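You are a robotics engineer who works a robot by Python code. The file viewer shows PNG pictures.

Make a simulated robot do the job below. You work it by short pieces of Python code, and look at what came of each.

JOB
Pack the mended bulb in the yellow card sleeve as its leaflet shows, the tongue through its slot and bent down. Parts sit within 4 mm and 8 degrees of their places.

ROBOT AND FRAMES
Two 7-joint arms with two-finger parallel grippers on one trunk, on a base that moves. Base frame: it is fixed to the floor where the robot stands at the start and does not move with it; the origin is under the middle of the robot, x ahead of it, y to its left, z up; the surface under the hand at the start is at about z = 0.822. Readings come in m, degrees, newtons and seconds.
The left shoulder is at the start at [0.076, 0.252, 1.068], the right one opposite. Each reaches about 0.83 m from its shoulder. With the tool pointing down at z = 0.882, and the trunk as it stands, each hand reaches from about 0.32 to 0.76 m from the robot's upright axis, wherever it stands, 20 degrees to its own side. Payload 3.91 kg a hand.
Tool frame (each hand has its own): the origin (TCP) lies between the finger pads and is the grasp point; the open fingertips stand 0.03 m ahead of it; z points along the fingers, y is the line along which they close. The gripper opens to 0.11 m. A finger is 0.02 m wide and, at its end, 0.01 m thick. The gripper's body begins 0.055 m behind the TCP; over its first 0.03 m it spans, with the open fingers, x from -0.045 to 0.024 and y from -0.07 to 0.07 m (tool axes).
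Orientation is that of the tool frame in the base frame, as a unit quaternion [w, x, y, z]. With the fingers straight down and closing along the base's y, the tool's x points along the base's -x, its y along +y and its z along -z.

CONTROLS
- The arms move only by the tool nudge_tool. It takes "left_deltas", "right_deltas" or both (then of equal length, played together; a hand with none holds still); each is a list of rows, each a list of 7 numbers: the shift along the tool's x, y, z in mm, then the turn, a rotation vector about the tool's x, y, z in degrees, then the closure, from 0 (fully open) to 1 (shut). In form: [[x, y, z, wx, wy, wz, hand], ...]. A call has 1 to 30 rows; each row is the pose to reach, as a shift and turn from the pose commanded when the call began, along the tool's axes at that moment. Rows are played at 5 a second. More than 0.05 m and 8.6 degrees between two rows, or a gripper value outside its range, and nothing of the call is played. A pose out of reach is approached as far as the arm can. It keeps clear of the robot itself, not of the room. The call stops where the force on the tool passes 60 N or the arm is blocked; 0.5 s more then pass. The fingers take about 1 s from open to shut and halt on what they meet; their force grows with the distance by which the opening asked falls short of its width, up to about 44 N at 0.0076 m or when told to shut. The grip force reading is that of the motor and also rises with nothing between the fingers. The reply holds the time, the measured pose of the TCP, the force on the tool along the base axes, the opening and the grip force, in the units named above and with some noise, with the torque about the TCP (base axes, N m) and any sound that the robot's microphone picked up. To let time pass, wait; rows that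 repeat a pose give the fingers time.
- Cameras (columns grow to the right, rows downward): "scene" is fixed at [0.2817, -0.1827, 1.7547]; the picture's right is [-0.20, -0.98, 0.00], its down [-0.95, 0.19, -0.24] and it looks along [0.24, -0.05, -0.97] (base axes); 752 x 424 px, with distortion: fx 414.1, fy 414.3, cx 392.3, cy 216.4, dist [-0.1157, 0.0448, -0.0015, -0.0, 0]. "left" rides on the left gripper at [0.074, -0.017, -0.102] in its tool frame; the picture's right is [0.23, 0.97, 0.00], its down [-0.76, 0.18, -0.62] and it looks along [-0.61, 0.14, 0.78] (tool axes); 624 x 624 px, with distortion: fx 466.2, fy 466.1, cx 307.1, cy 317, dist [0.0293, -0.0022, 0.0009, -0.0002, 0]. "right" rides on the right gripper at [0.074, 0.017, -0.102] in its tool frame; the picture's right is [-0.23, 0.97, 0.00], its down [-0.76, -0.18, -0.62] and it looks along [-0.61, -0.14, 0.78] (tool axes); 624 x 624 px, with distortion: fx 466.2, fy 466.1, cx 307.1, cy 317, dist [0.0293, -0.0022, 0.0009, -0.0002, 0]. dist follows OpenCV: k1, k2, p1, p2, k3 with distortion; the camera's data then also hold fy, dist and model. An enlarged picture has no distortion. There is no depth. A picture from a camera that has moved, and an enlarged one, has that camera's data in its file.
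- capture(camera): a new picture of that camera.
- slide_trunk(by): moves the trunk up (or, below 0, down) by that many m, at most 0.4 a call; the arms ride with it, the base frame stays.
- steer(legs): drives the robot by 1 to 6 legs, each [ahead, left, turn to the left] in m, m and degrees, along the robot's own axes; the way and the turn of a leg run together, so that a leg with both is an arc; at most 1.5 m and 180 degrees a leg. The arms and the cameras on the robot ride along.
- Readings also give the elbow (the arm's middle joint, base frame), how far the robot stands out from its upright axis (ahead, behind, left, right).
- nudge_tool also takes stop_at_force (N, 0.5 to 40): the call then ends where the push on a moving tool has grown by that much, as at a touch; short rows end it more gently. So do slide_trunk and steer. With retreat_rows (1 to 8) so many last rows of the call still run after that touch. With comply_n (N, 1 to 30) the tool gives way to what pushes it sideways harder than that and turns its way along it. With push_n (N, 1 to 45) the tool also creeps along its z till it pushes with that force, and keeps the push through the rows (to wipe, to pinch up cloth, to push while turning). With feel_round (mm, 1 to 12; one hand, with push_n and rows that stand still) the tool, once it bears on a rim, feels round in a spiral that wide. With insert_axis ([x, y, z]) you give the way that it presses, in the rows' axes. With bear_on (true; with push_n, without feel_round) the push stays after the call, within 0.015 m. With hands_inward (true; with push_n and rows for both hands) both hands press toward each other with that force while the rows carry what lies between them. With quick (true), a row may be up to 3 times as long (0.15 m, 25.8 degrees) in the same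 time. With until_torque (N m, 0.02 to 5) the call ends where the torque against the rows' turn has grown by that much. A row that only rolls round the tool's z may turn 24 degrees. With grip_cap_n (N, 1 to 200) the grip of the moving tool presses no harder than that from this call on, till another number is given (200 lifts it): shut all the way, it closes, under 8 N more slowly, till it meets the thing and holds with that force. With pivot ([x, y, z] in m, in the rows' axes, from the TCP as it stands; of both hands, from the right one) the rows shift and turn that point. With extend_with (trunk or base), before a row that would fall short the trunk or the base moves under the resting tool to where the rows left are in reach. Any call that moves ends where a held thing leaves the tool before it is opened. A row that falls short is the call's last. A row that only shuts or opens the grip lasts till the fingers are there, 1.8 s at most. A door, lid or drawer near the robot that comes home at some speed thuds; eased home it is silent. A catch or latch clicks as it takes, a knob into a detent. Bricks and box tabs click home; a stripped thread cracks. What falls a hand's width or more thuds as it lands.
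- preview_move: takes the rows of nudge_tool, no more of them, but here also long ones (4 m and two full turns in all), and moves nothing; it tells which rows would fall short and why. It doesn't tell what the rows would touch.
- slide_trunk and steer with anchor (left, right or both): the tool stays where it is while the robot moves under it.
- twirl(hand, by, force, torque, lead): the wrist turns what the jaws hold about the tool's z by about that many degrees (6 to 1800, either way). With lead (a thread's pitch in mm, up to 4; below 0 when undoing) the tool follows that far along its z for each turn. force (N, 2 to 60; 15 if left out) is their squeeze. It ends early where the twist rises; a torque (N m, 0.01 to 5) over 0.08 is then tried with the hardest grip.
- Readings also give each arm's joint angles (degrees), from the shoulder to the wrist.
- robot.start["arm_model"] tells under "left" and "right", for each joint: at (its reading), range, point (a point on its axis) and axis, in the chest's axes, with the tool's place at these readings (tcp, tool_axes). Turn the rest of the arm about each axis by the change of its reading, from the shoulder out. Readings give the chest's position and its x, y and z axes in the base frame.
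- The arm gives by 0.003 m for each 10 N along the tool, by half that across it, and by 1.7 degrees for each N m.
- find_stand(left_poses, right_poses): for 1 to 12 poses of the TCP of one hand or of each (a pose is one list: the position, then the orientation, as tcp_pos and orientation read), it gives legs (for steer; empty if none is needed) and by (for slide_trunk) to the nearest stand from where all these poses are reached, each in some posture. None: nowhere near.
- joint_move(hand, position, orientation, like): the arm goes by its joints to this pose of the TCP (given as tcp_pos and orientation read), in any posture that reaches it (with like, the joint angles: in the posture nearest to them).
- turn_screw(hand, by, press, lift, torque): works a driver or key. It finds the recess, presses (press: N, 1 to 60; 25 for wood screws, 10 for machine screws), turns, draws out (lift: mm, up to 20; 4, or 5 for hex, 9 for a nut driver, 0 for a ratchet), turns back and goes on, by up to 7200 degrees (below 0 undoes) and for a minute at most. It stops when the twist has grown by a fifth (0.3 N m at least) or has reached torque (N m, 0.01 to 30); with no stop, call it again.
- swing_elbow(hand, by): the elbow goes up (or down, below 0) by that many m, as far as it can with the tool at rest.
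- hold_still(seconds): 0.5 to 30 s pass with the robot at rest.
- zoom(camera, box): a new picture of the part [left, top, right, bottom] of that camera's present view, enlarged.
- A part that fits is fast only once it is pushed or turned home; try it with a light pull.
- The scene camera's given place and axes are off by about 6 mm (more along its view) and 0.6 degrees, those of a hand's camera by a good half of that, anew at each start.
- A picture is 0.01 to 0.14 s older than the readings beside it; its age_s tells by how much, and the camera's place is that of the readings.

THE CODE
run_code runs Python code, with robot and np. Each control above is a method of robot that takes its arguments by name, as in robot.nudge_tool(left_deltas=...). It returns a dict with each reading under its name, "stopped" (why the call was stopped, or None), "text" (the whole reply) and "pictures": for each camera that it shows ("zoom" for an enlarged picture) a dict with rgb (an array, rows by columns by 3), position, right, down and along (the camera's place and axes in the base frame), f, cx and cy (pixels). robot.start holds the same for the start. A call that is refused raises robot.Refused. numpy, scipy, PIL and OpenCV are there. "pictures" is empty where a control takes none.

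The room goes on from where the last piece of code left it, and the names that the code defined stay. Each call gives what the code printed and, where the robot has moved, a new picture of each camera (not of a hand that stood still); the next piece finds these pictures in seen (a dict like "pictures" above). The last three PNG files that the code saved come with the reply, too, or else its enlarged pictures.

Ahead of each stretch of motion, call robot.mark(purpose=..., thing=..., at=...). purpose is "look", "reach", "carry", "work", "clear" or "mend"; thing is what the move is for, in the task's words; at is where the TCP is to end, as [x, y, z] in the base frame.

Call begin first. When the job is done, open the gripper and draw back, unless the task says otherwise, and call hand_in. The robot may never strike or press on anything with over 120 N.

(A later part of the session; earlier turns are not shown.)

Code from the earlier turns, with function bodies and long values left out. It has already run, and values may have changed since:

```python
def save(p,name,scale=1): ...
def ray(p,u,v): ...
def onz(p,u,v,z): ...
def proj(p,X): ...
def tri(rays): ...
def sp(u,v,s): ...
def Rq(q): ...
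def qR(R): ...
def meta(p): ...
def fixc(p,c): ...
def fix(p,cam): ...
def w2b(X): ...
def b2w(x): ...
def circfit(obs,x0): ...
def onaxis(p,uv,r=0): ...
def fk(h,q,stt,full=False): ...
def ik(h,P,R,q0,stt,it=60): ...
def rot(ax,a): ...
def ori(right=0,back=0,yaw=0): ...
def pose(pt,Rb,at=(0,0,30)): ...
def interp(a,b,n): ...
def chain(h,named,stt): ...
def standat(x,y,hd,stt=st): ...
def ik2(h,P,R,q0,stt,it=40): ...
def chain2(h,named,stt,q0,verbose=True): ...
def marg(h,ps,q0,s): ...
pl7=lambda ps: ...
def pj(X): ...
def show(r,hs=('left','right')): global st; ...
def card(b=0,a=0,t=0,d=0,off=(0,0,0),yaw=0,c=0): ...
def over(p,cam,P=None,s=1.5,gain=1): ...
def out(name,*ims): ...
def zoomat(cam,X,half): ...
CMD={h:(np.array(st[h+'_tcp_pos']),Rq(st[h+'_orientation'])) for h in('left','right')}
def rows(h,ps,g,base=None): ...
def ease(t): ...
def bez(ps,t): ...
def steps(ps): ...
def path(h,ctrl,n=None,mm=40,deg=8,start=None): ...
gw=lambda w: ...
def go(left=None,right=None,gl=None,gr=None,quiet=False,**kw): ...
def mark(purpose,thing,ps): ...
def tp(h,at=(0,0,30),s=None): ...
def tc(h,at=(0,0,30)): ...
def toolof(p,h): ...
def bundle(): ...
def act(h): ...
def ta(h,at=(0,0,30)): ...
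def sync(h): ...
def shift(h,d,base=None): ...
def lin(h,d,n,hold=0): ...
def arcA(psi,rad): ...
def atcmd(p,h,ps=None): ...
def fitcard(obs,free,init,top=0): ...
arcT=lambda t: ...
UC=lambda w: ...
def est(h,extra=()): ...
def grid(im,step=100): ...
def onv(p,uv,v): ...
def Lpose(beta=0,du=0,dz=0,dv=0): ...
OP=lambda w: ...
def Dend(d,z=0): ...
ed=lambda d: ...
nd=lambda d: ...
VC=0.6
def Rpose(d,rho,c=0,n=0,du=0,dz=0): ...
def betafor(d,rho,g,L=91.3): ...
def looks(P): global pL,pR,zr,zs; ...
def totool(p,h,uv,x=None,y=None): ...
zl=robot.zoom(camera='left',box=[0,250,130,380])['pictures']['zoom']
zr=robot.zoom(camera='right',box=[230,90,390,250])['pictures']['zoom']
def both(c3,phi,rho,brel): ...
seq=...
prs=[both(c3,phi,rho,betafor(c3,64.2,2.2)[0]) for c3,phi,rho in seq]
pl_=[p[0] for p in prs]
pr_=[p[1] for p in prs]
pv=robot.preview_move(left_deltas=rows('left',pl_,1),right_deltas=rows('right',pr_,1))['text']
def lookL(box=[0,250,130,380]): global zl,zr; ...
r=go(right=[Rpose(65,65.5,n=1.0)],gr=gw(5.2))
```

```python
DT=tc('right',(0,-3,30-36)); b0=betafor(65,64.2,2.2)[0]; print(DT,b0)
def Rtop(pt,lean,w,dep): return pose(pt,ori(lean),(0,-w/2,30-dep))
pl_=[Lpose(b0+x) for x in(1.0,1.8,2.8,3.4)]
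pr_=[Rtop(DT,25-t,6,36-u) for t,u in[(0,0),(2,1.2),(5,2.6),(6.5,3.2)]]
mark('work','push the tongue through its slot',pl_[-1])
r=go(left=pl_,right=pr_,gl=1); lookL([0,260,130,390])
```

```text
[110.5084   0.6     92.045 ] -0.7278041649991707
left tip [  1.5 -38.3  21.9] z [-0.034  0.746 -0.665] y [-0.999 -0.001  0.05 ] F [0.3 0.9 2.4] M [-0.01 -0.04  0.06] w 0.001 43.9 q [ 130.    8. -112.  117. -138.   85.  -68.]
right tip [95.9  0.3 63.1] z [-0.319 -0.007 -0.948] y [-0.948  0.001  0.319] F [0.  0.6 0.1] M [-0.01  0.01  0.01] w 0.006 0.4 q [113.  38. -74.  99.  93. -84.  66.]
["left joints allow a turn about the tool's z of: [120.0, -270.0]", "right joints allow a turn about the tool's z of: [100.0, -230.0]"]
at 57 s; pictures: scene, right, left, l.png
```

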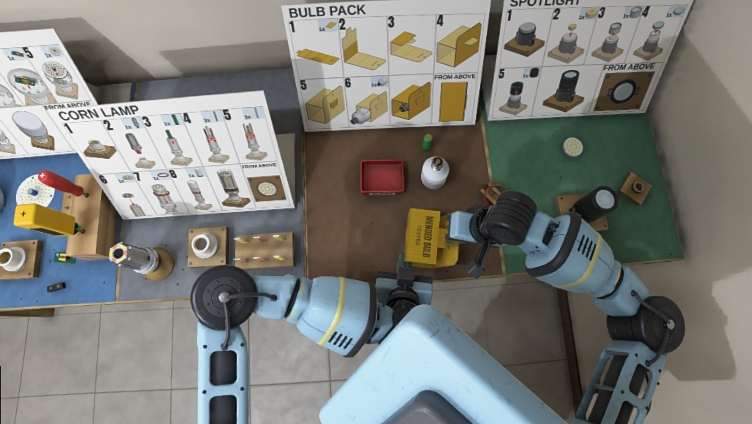

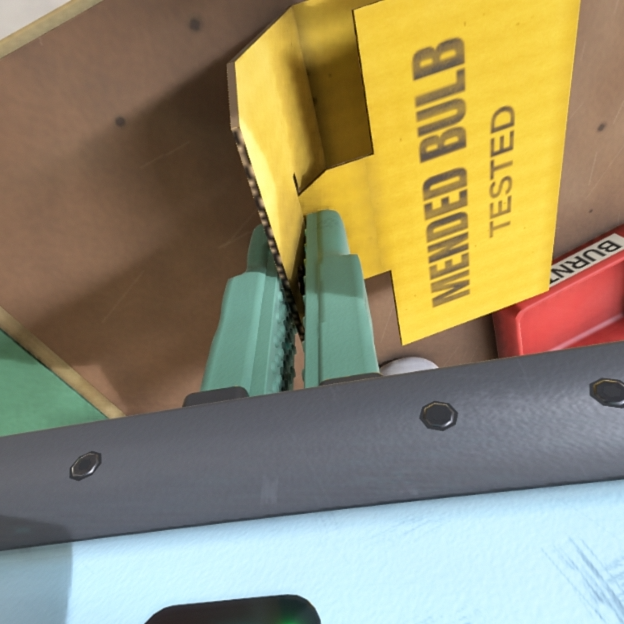

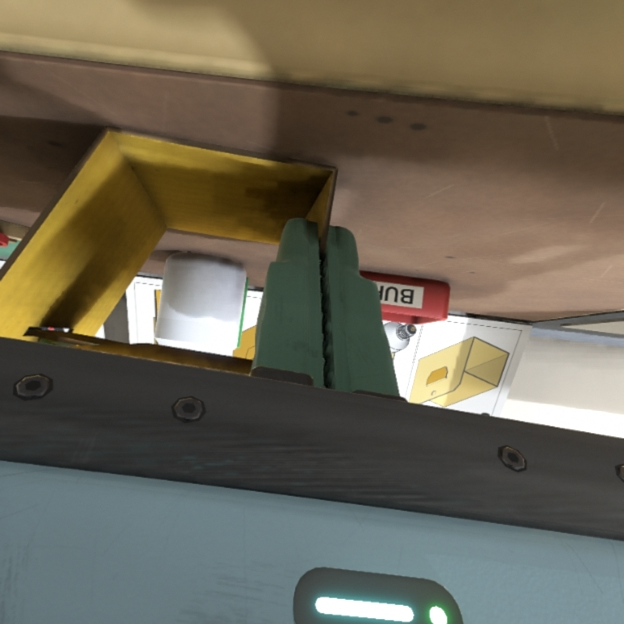

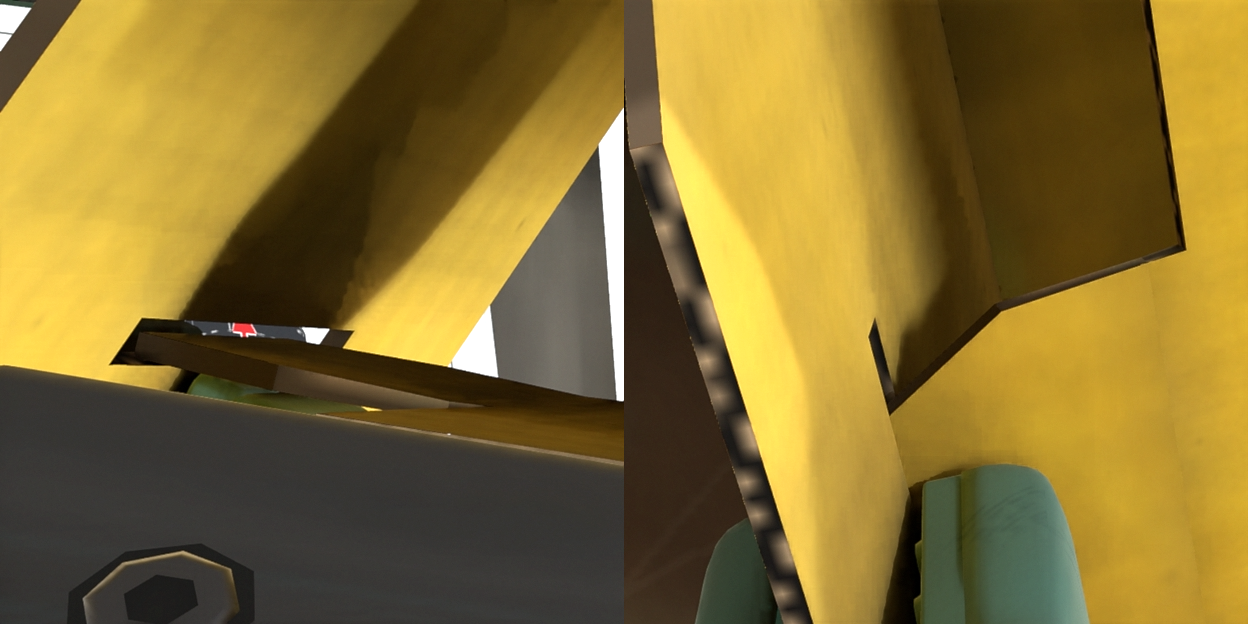

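```python
b1=b0+3.4
pl_=[Lpose(b1+x) for x in(.8,1.4,2.4,5,8.5,10)]
pr_=[Rtop(DT,18.5,6,32.8-u) for u in(2,5,7,7,7,7)]
r=go(left=pl_,right=pr_,gl=1)
looks(card(90+b1+10,185,185,65,off=(0,VC,.15)))
```

```text
left tip [  4.5 -39.   21.7] z [-0.154  0.746 -0.647] y [-0.974 -0.007  0.225] F [-0.6 -1.3  5.1] M [-0.08  0.06  0.02] w 0.001 44.2 q [ 132.    2. -113.  113. -134.   90.  -73.]
right tip [100.1  -0.3  69.5] z [-0.321 -0.003 -0.947] y [-0.947  0.003  0.321] F [-0.3  0.4  0. ] M [-0.02  0.02 -0.03] w 0.006 0.3 q [114.  39. -74.  99.  93. -85.  66.]
["left joints allow a turn about the tool's z of: [100.0, -280.0]", "right joints allow a turn about the tool's z of: [100.0, -230.0]"]
at 58 s; pictures: scene, right, left, o.png, s.png
```

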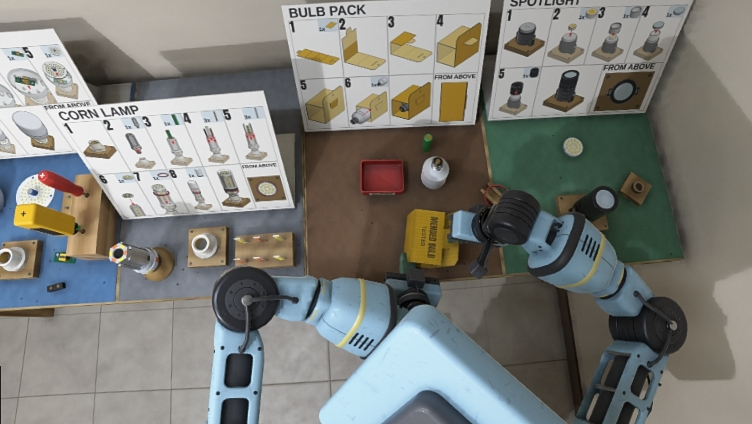

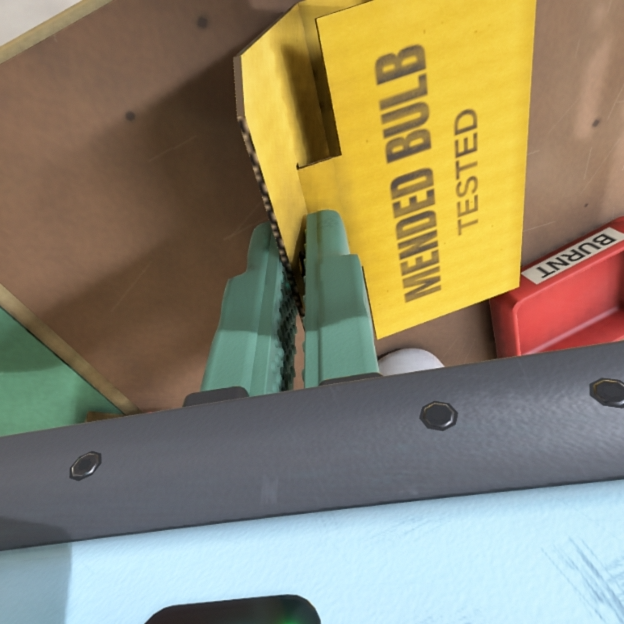

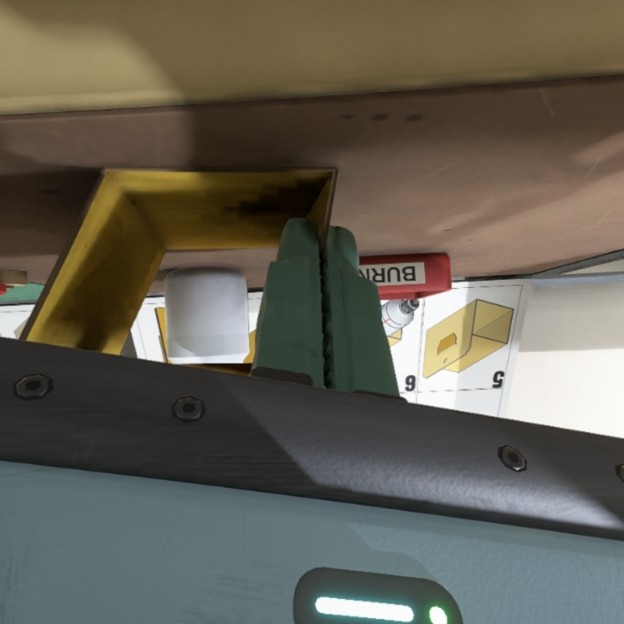

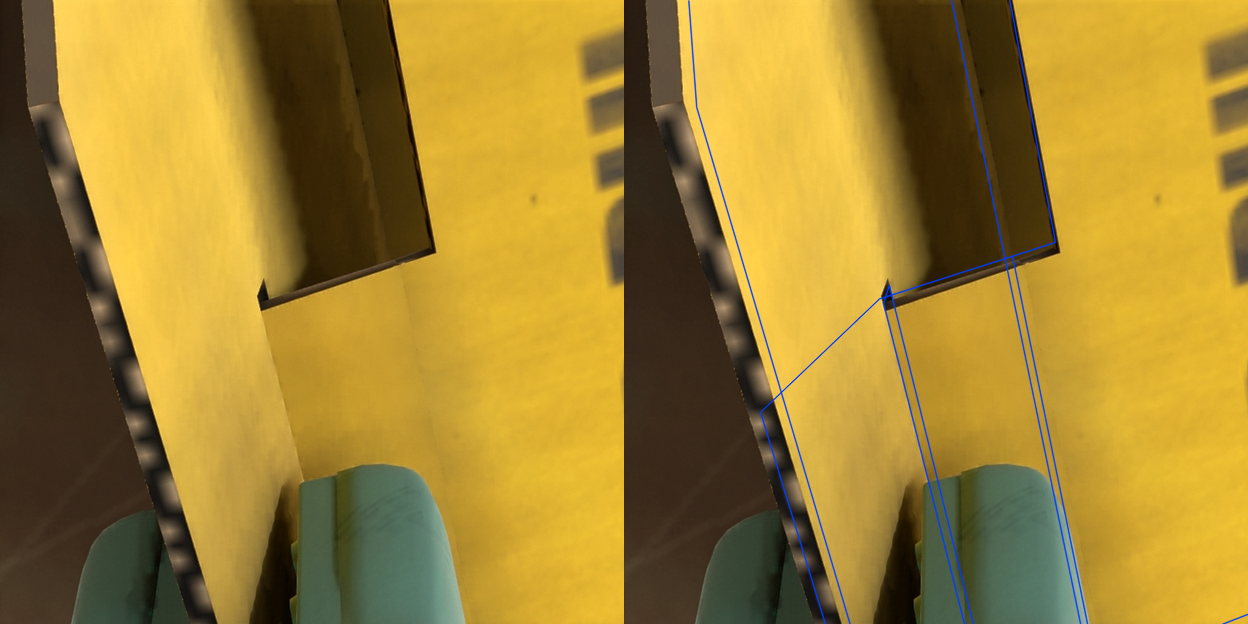

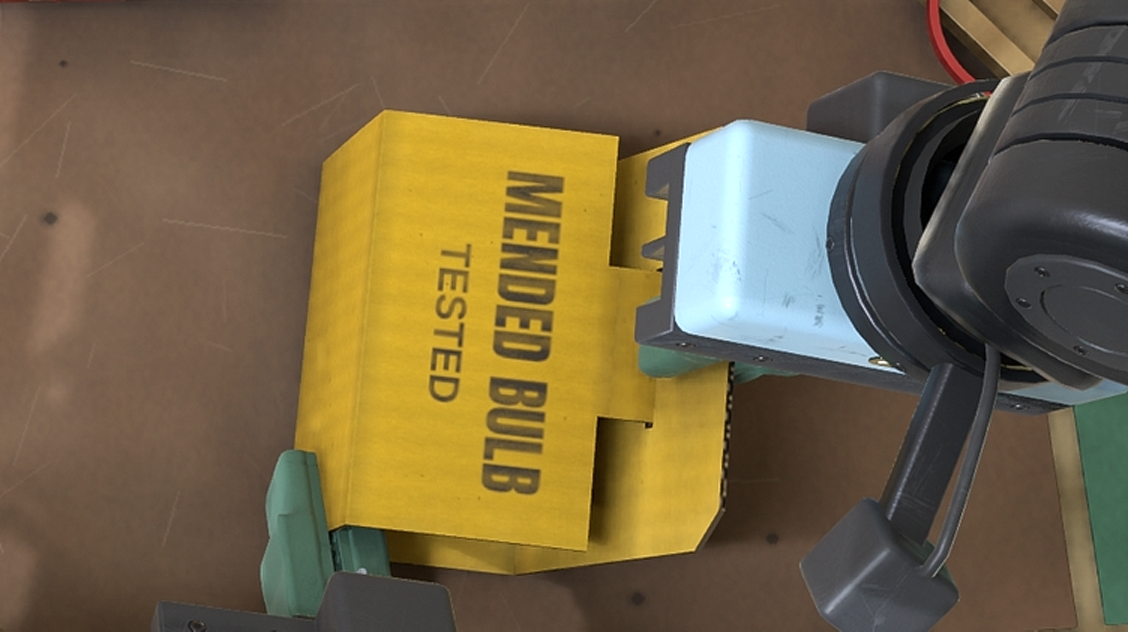

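```python
ds=[65.5,68,72,78,84,88,90]; bs=[13.5,14.5,14,11,6.8,3.2,1.3]
pl_=[Lpose(b,0,.5) for b in bs]
pr_=[bez([CMD['right'],Rpose(ds[0],75,n=1.5)],.6)]+[Rpose(d,75) for d in ds[1:]]
mark('work','push the tongue through its slot',pr_[-1])
r=go(left=pl_,right=pr_,gl=1,gr=[gw(6)]+[1]*6)
looks(card(91,180,180,90,off=(0,VC,.15)))
zl=robot.zoom(camera='left',box=[0,240,170,410])['pictures']['zoom']; out('l.png',over(zl,'left',None,1,1.3))
```

```text
left tip [ -1.5 -38.7  21.3] z [-0.019  0.744 -0.668] y [-1.    -0.004  0.023] F [-3.4  2.7  1.4] M [ 0.06 -0.01  0.23] w 0.001 44.2 q [ 130.    9. -112.  118. -139.   84.  -68.]
right tip [65.6  0.6 81.8] z [-0.001 -0.004 -1.   ] y [-1.    -0.006  0.001] F [ 3.3 -1.2  6.9] M [-0.15  0.2   0.08] w 0.0017 25.9 q [123.  23. -82.  89.  91. -98.  72.]
["left joints allow a turn about the tool's z of: [120.0, -270.0]", "right joints allow a turn about the tool's z of: [100.0, -240.0]", 'heard: click']
at 60 s; pictures: scene, right, left, o.png, s.png, l.png
```

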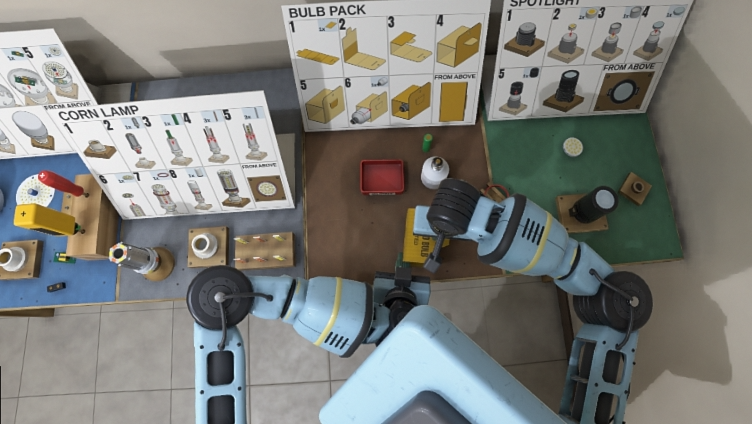

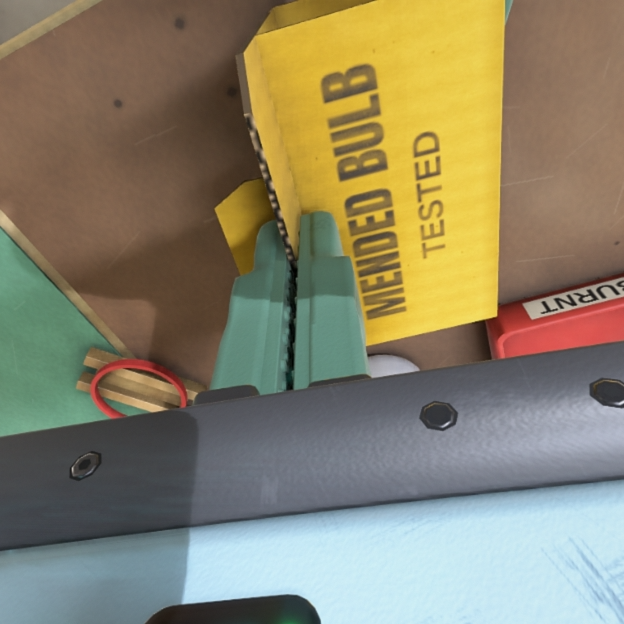

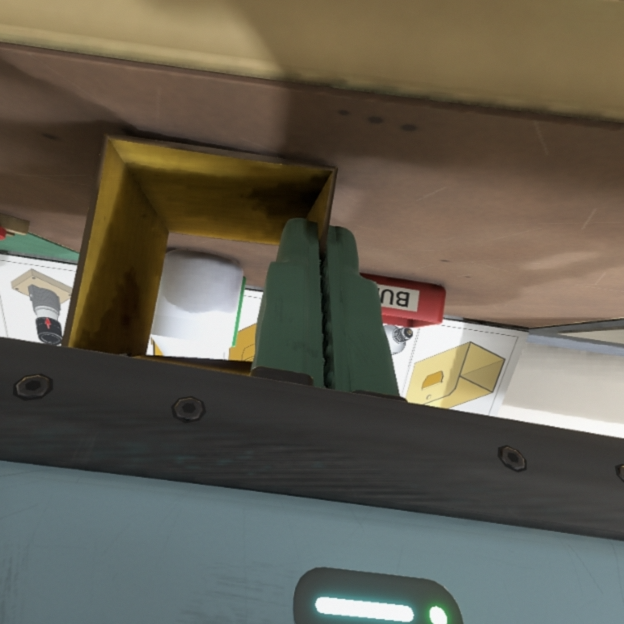

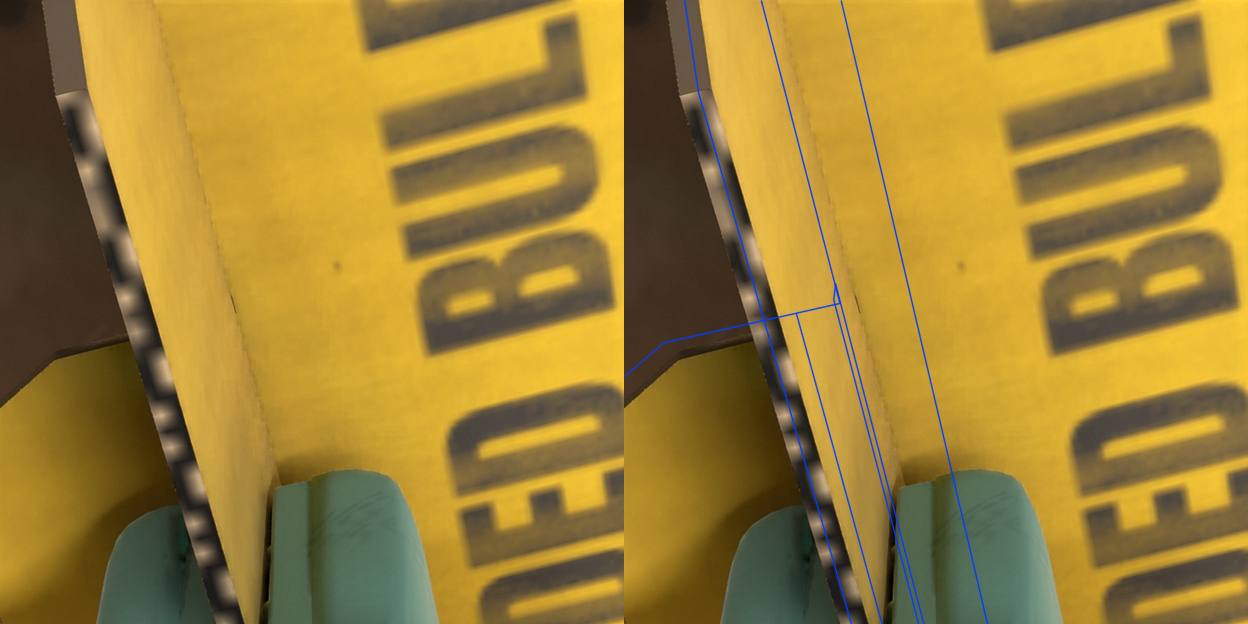

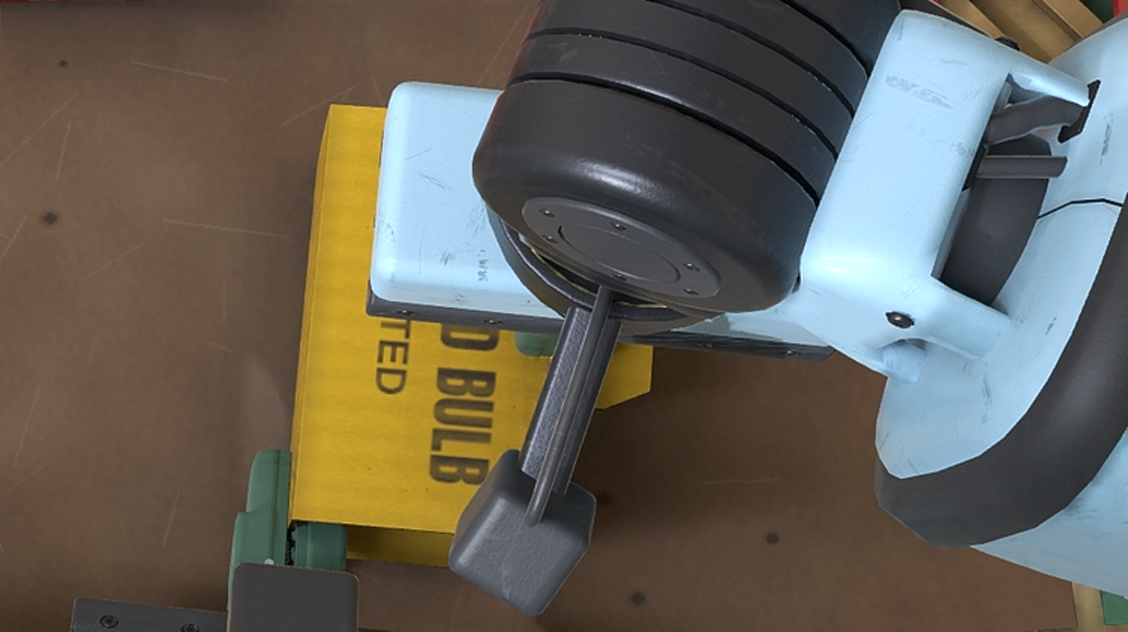

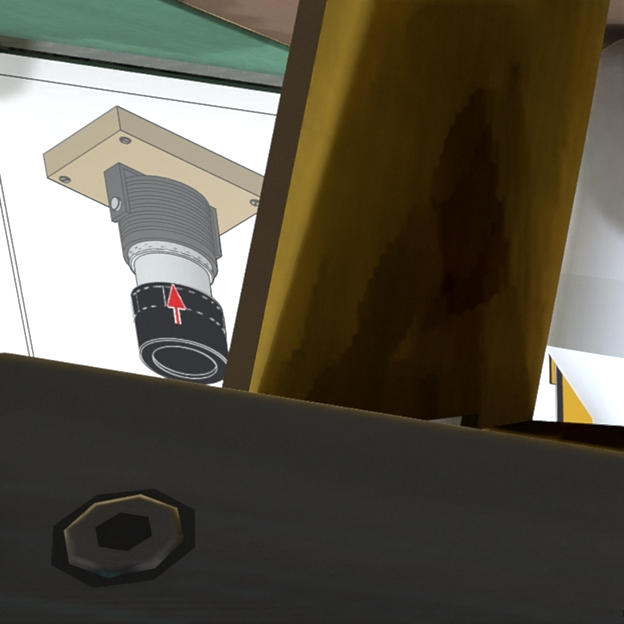

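```python
tR=pose([85,.6,73],ori(0),OP(100))
mark('reach','tongue of the sleeve',tR)
pr_=[pose([65.8,.6,79],ori(0))]+[pose([u,.6,z],ori(0),OP(w)) for u,z,w in[(76,79,30),(80,78,52),(83,76,74),(85,74,92),(85,73,100)]]
r=go(left=[Lpose(b,0,.5) for b in(.7,0,0,0,0,0)],right=pr_,gl=1,gr=[gw(w) for w in(12,30,52,74,92,100)])
P=card(90,180,180,90,off=(-.5,VC,.15)); pR=robot.capture(camera='right')['pictures']['right']; pL=robot.capture(camera='left')['pictures']['left']
out('o.png',over(pL,'left',P,1,1.2),over(pR,'right',P,1))
```

```text
left tip [ -0.6 -38.6  21.4] z [-0.004  0.748 -0.664] y [-1.     0.001  0.007] F [ 0.8 -1.3  3.8] M [-0.03  0.05 -0.01] w 0.001 44.0 q [ 130.    9. -111.  118. -140.   84.  -67.]
right tip [34.3  0.  73.4] z [-0.001 -0.006 -1.   ] y [-1.     0.002  0.001] F [ 0.7 -0.1  0.4] M [-0.   -0.03 -0.04] w 0.1004 0.3 q [122.  18. -82.  85.  90. -98.  74.]
["left joints allow a turn about the tool's z of: [130.0, -270.0]", "right joints allow a turn about the tool's z of: [90.0, -240.0]"]
at 61 s; pictures: scene, right, o.png
```

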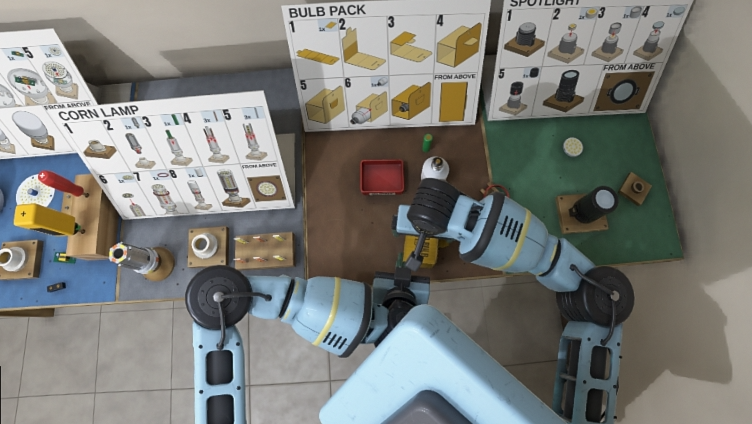

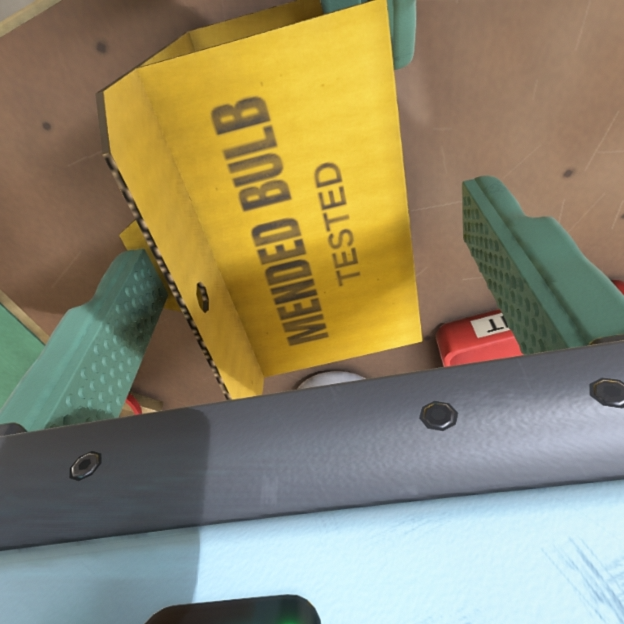

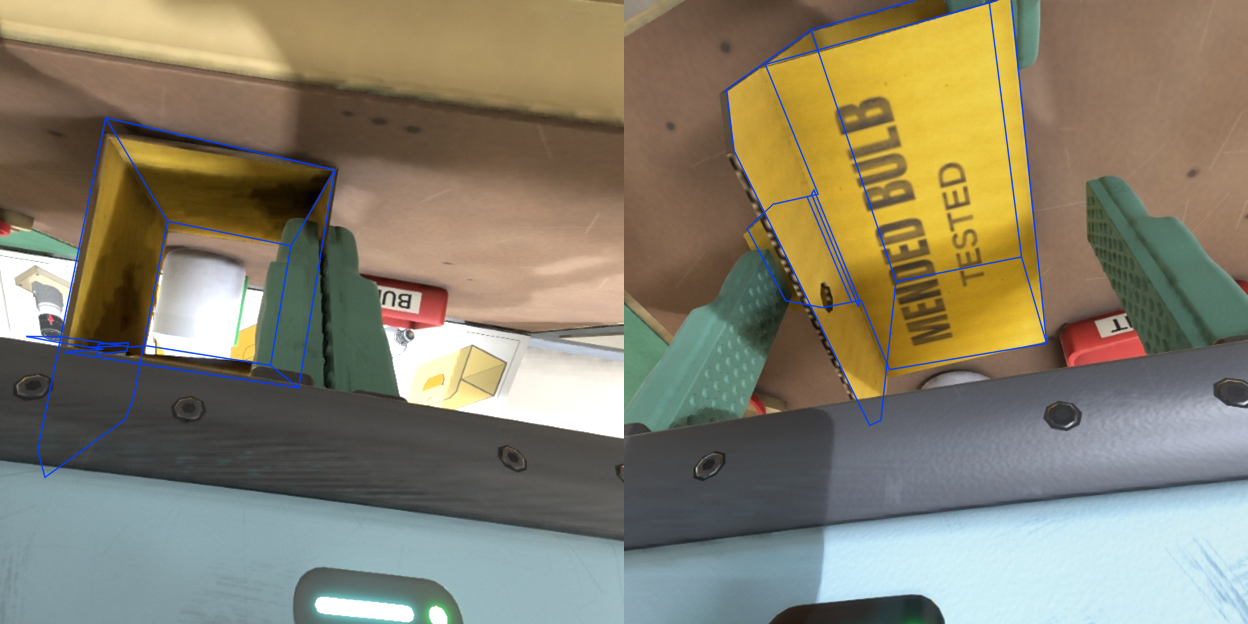

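```python
pr_=[pose([u,.6,z],ori(0)) for u,z in[(35,69),(34.8,63),(34.5,56.5),(34.2,51),(34,47.5),(34,46.5),(34,46.5)]]
mark('work','bend the tongue down',pr_[-1])
r=go(right=pr_,gr=[gw(w) for w in(100,100,96,88,80,75,55)],grip_cap_n=12)
P=card(90,180,270,90,off=(-.5,VC,.15)); pR=robot.capture(camera='right')['pictures']['right']
zl=robot.zoom(camera='left',box=[0,220,170,390])['pictures']['zoom']
out('o.png',over(zl,'left',None,1,1.3),over(pR,'right',P,1))
```

```text
left tip [ -0.7 -38.4  21.4] z [-0.005  0.749 -0.663] y [-1.    -0.001  0.006] F [-0.9  0.2  4.2] M [-0.07  0.03 -0.01] w 0.001 44.0 q [ 130.    9. -112.  118. -140.   84.  -67.]
right tip [34.6 -0.4 46.8] z [ 0.001 -0.004 -1.   ] y [-1.    -0.    -0.001] F [1.2 0.2 0.7] M [0.02 0.04 0.01] w 0.0692 11.3 q [120.  19. -83.  86.  88. -96.  74.]
["right joints allow a turn about the tool's z of: [100.0, -240.0]"]
at 64 s; pictures: scene, right, o.png
```

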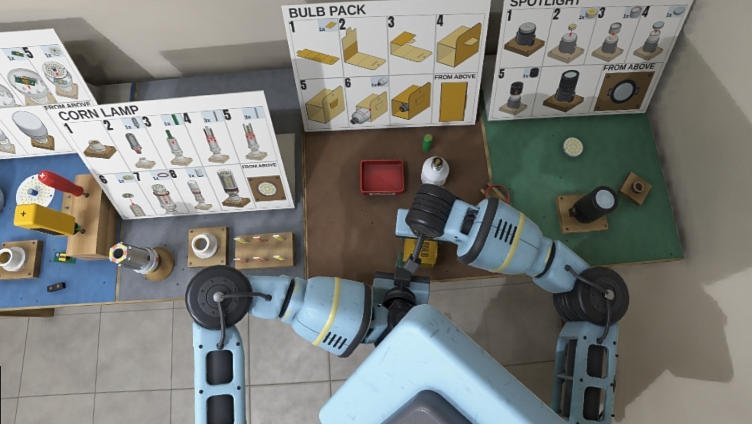

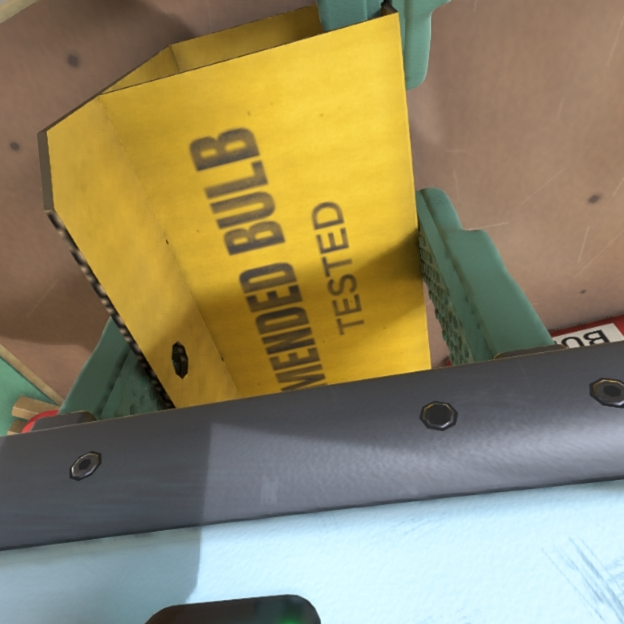

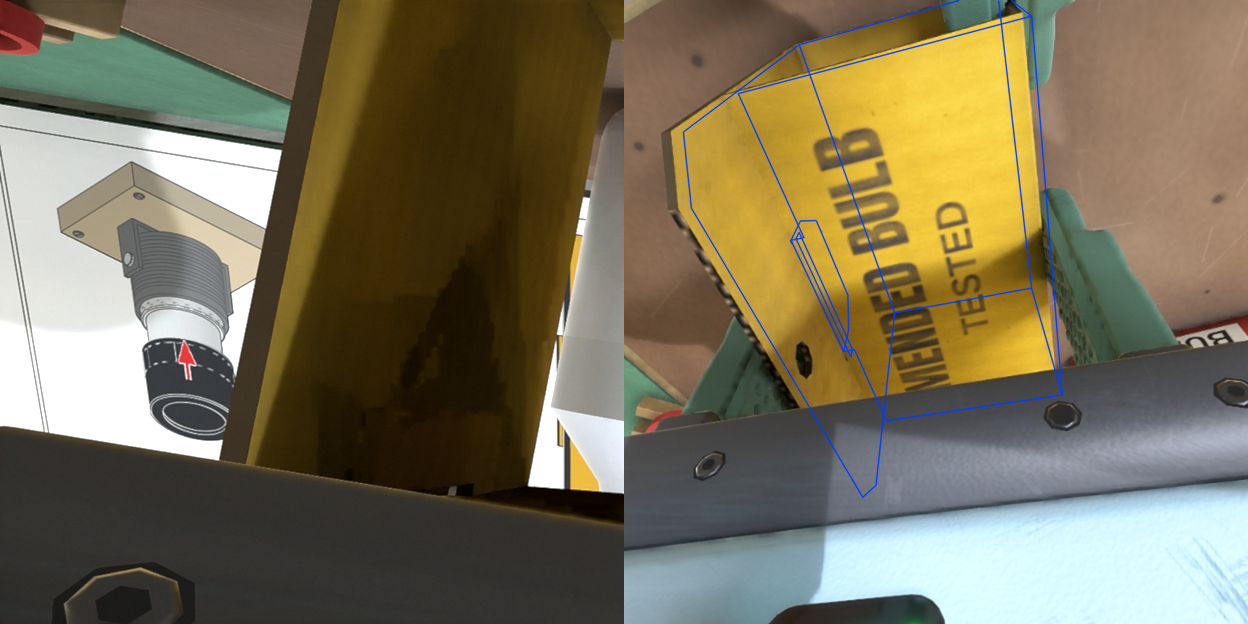

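```python
tR=pose([40,.6,47],ori(0))
mark('clear','tongue of the sleeve',tR)
r=go(right=[pose([34,.6,46.5],ori(0)),tR],gr=[gw(90),0])
pR=robot.capture(camera='right')['pictures']['right']
zl=robot.zoom(camera='left',box=[0,220,170,390])['pictures']['zoom']
out('o.png',over(zl,'left',None,1,1.3),over(pR,'right',None,1))
zs=robot.zoom(camera='scene',box=[375,205,500,280])['pictures']['zoom']; out('s.png',over(zs,'scene',None,1.5,1.2))
```

```text
left tip [ -0.7 -38.4  21.4] z [-0.004  0.749 -0.663] y [-1.     0.001  0.007] F [-0.4  0.9  2.2] M [ 0.02 -0.    0.01] w 0.001 44.0 q [ 130.    9. -112.  118. -140.   84.  -67.]
right tip [40.  -0.3 48.4] z [ 0.003 -0.004 -1.   ] y [-1.    -0.    -0.003] F [-0.  -0.5  0.4] M [-0.02 -0.01  0.01] w 0.1098 0.0 q [120.  20. -84.  87.  88. -95.  74.]
["right joints allow a turn about the tool's z of: [100.0, -240.0]"]
at 66 s; pictures: scene, right, o.png, s.png
```

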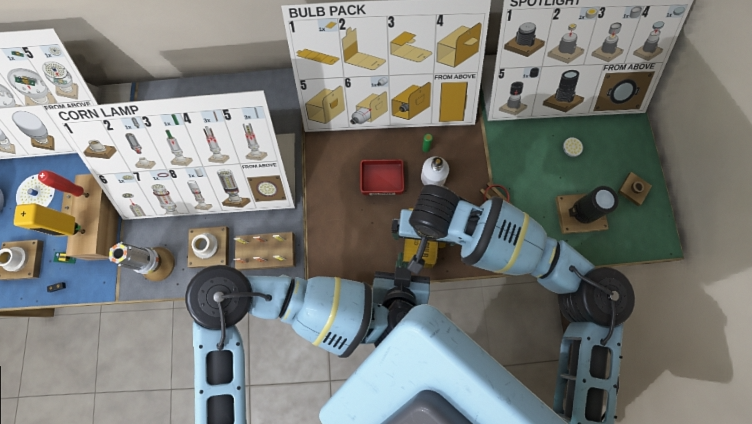

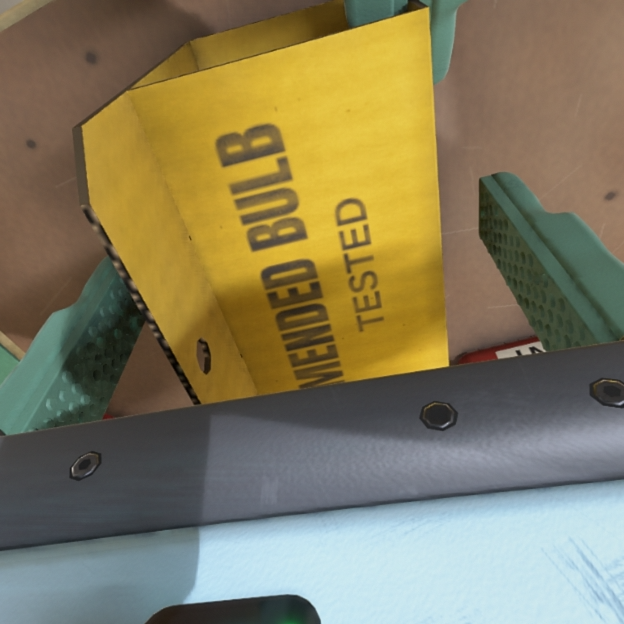

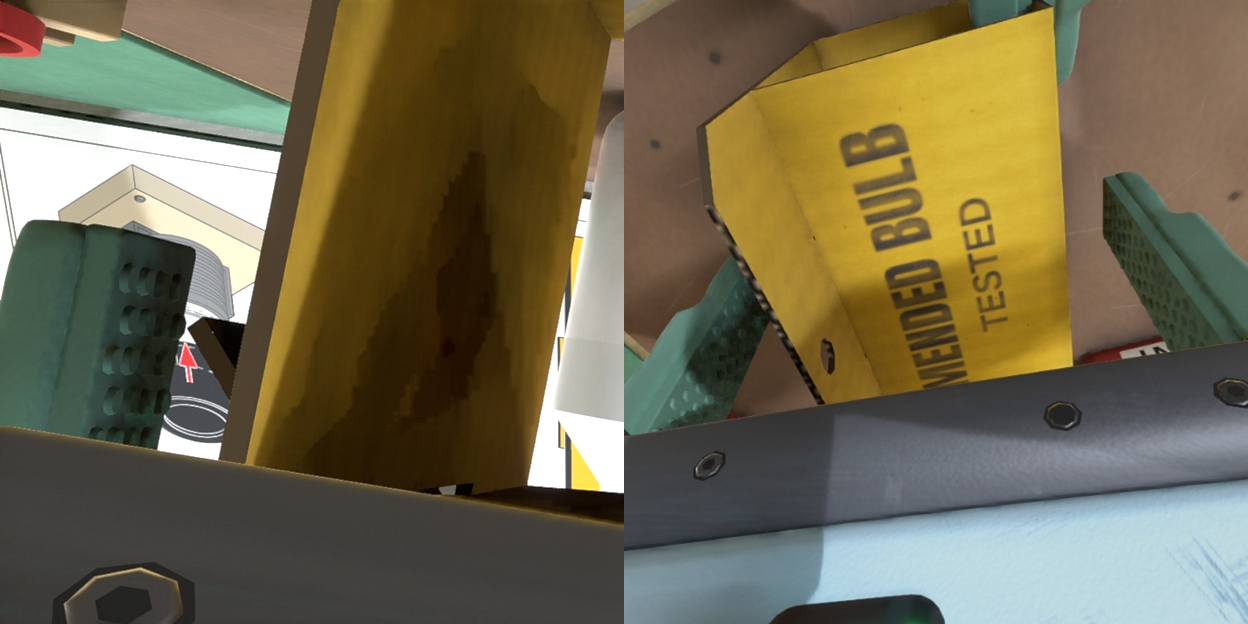

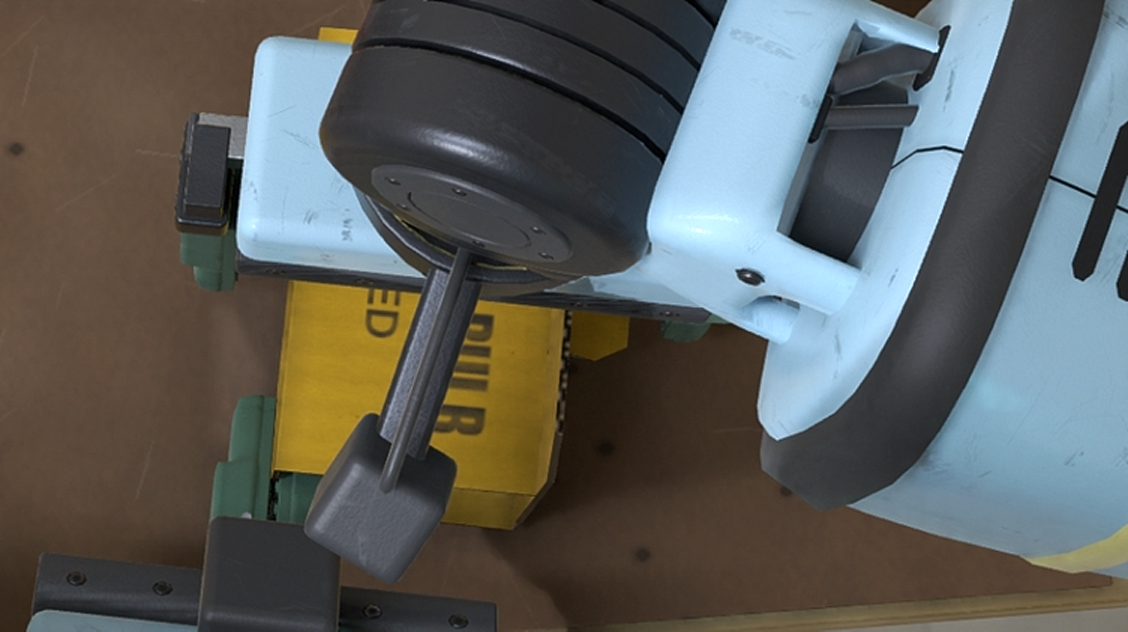

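```python
pL=robot.capture(camera='left')['pictures']['left']
zl2=robot.zoom(camera='left',box=[20,90,360,430])['pictures']['zoom']; out('l.png',over(zl2,'left',None,1.7,1.5))
fl=fix(atcmd(zl,'left'),'left')
for uv in[(196,325),(229,378)]: print(onv(fl,uv,-14.4))
fr=fix(pR,'right'); flf=fix(pL,'left'); fl=fix(zl,'left'); fs=fix(zs,'scene')
obs=[(fl,'tipn',(196,325)),(fs,'tipn',sp(627,348,1.5)),(fs,'tn',sp(596,360,1.5)),(fr,'D1n',(78,126)),(fr,'D2n',(86,206)),(fr,'c3n',(189,41)),(fr,'c1n',(427,6)),(flf,'c2n',(334,171)),(flf,'c3n',(107,133))]
P=fitcard(obs,['b','a','t','d','c','u','v','z'],{'b':90,'a':177,'t':222,'d':90,'c':3}); print(P['tcn'],P['tipn'])
```

```text
[ 84.8706 -14.4     56.4573]
[ 80.9325 -14.4     60.9361]
{'b': 92.23, 'a': 175.03, 't': 228.43, 'd': 90.2, 'c': 3.15, 'u': -1.28, 'v': 0.16, 'z': 2.04} res mm [-0.8 -0.2 -0.8 -0.7 -0.2 -0.2 -0.   0.4  0.2  0.7 -0.4 -0.8 -0.1 -0.   0.9  0.1 -0.6 -0.3]
[ 69.2195 -20.8385  74.2562] [ 84.6786 -14.8385  56.8233]
at 66 s; pictures: l.png
```

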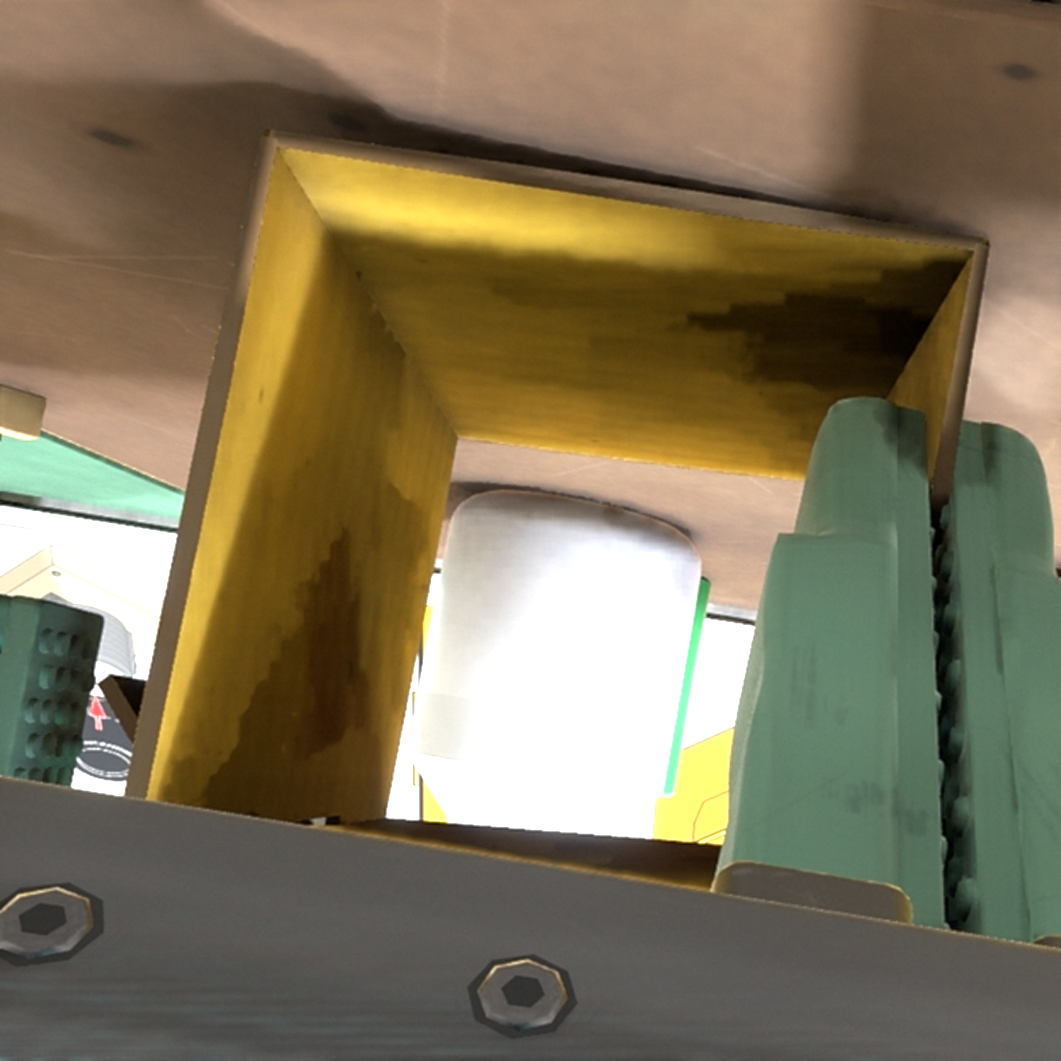

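```python
tP=pose([34,.6,46.5],ori(0))
mark('work','bend the tongue down',tP)
r=go(right=[pose([35,.6,46.5],ori(0)),tP],gr=[gw(92),gw(55)],grip_cap_n=22)
r=robot.hold_still(seconds=10); show(r,('right',))
r=go(right=[tP,tR],gr=[gw(90),0])
zl_=zl; zl=robot.zoom(camera='left',box=[0,220,170,390])['pictures']['zoom']
out('o.png',over(zl_,'left',None,1,1.3),over(zl,'left',None,1,1.3))
zs=robot.zoom(camera='scene',box=[375,205,500,280])['pictures']['zoom']; out('s.png',over(zs,'scene',None,1.5,1.2))
```

```text
left tip [ -0.9 -38.3  21.4] z [-0.005  0.749 -0.663] y [-1.    -0.001  0.006] F [-0.8  0.6  2.3] M [ 0.05 -0.05  0.03] w 0.001 44.1 q [ 130.    9. -112.  118. -140.   84.  -67.]
right tip [33.1 -0.2 45.8] z [-0.002 -0.002 -1.   ] y [-1.    -0.002  0.002] F [ 0.4  0.8 -0.1] M [ 0.02 -0.    0.03] w 0.069 21.2 q [120.  19. -84.  86.  88. -95.  74.]
["right joints allow a turn about the tool's z of: [100.0, -240.0]"]
right tip [33.1 -0.3 45.8] z [-0.002 -0.002 -1.   ] y [-1.    -0.002  0.002] F [-0.3  0.7 -0.3] M [ 0.02  0.03 -0.05] w 0.0689 20.7 q [120.  19. -84.  86.  88. -95.  74.]
['left_mean force: [-0.03, 0.81, 3.36]', 'right_mean force: [0.08, -0.63, 0.02]']
left tip [ -0.6 -38.4  21.4] z [-0.004  0.749 -0.663] y [-1.     0.001  0.007] F [-0.2 -0.1  3.5] M [-0.01  0.07 -0.02] w 0.001 44.2 q [ 130.    9. -112.  118. -140.   84.  -67.]
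right tip [40.8 -0.3 47.5] z [-0.002 -0.    -1.   ] y [-1.    -0.002  0.002] F [0.1 0.1 1.3] M [ 0.02 -0.03  0.05] w 0.1101 0.2 q [120.  20. -84.  87.  88. -95.  74.]
["right joints allow a turn about the tool's z of: [100.0, -240.0]"]
at 79 s; pictures: scene, o.png, s.png
```

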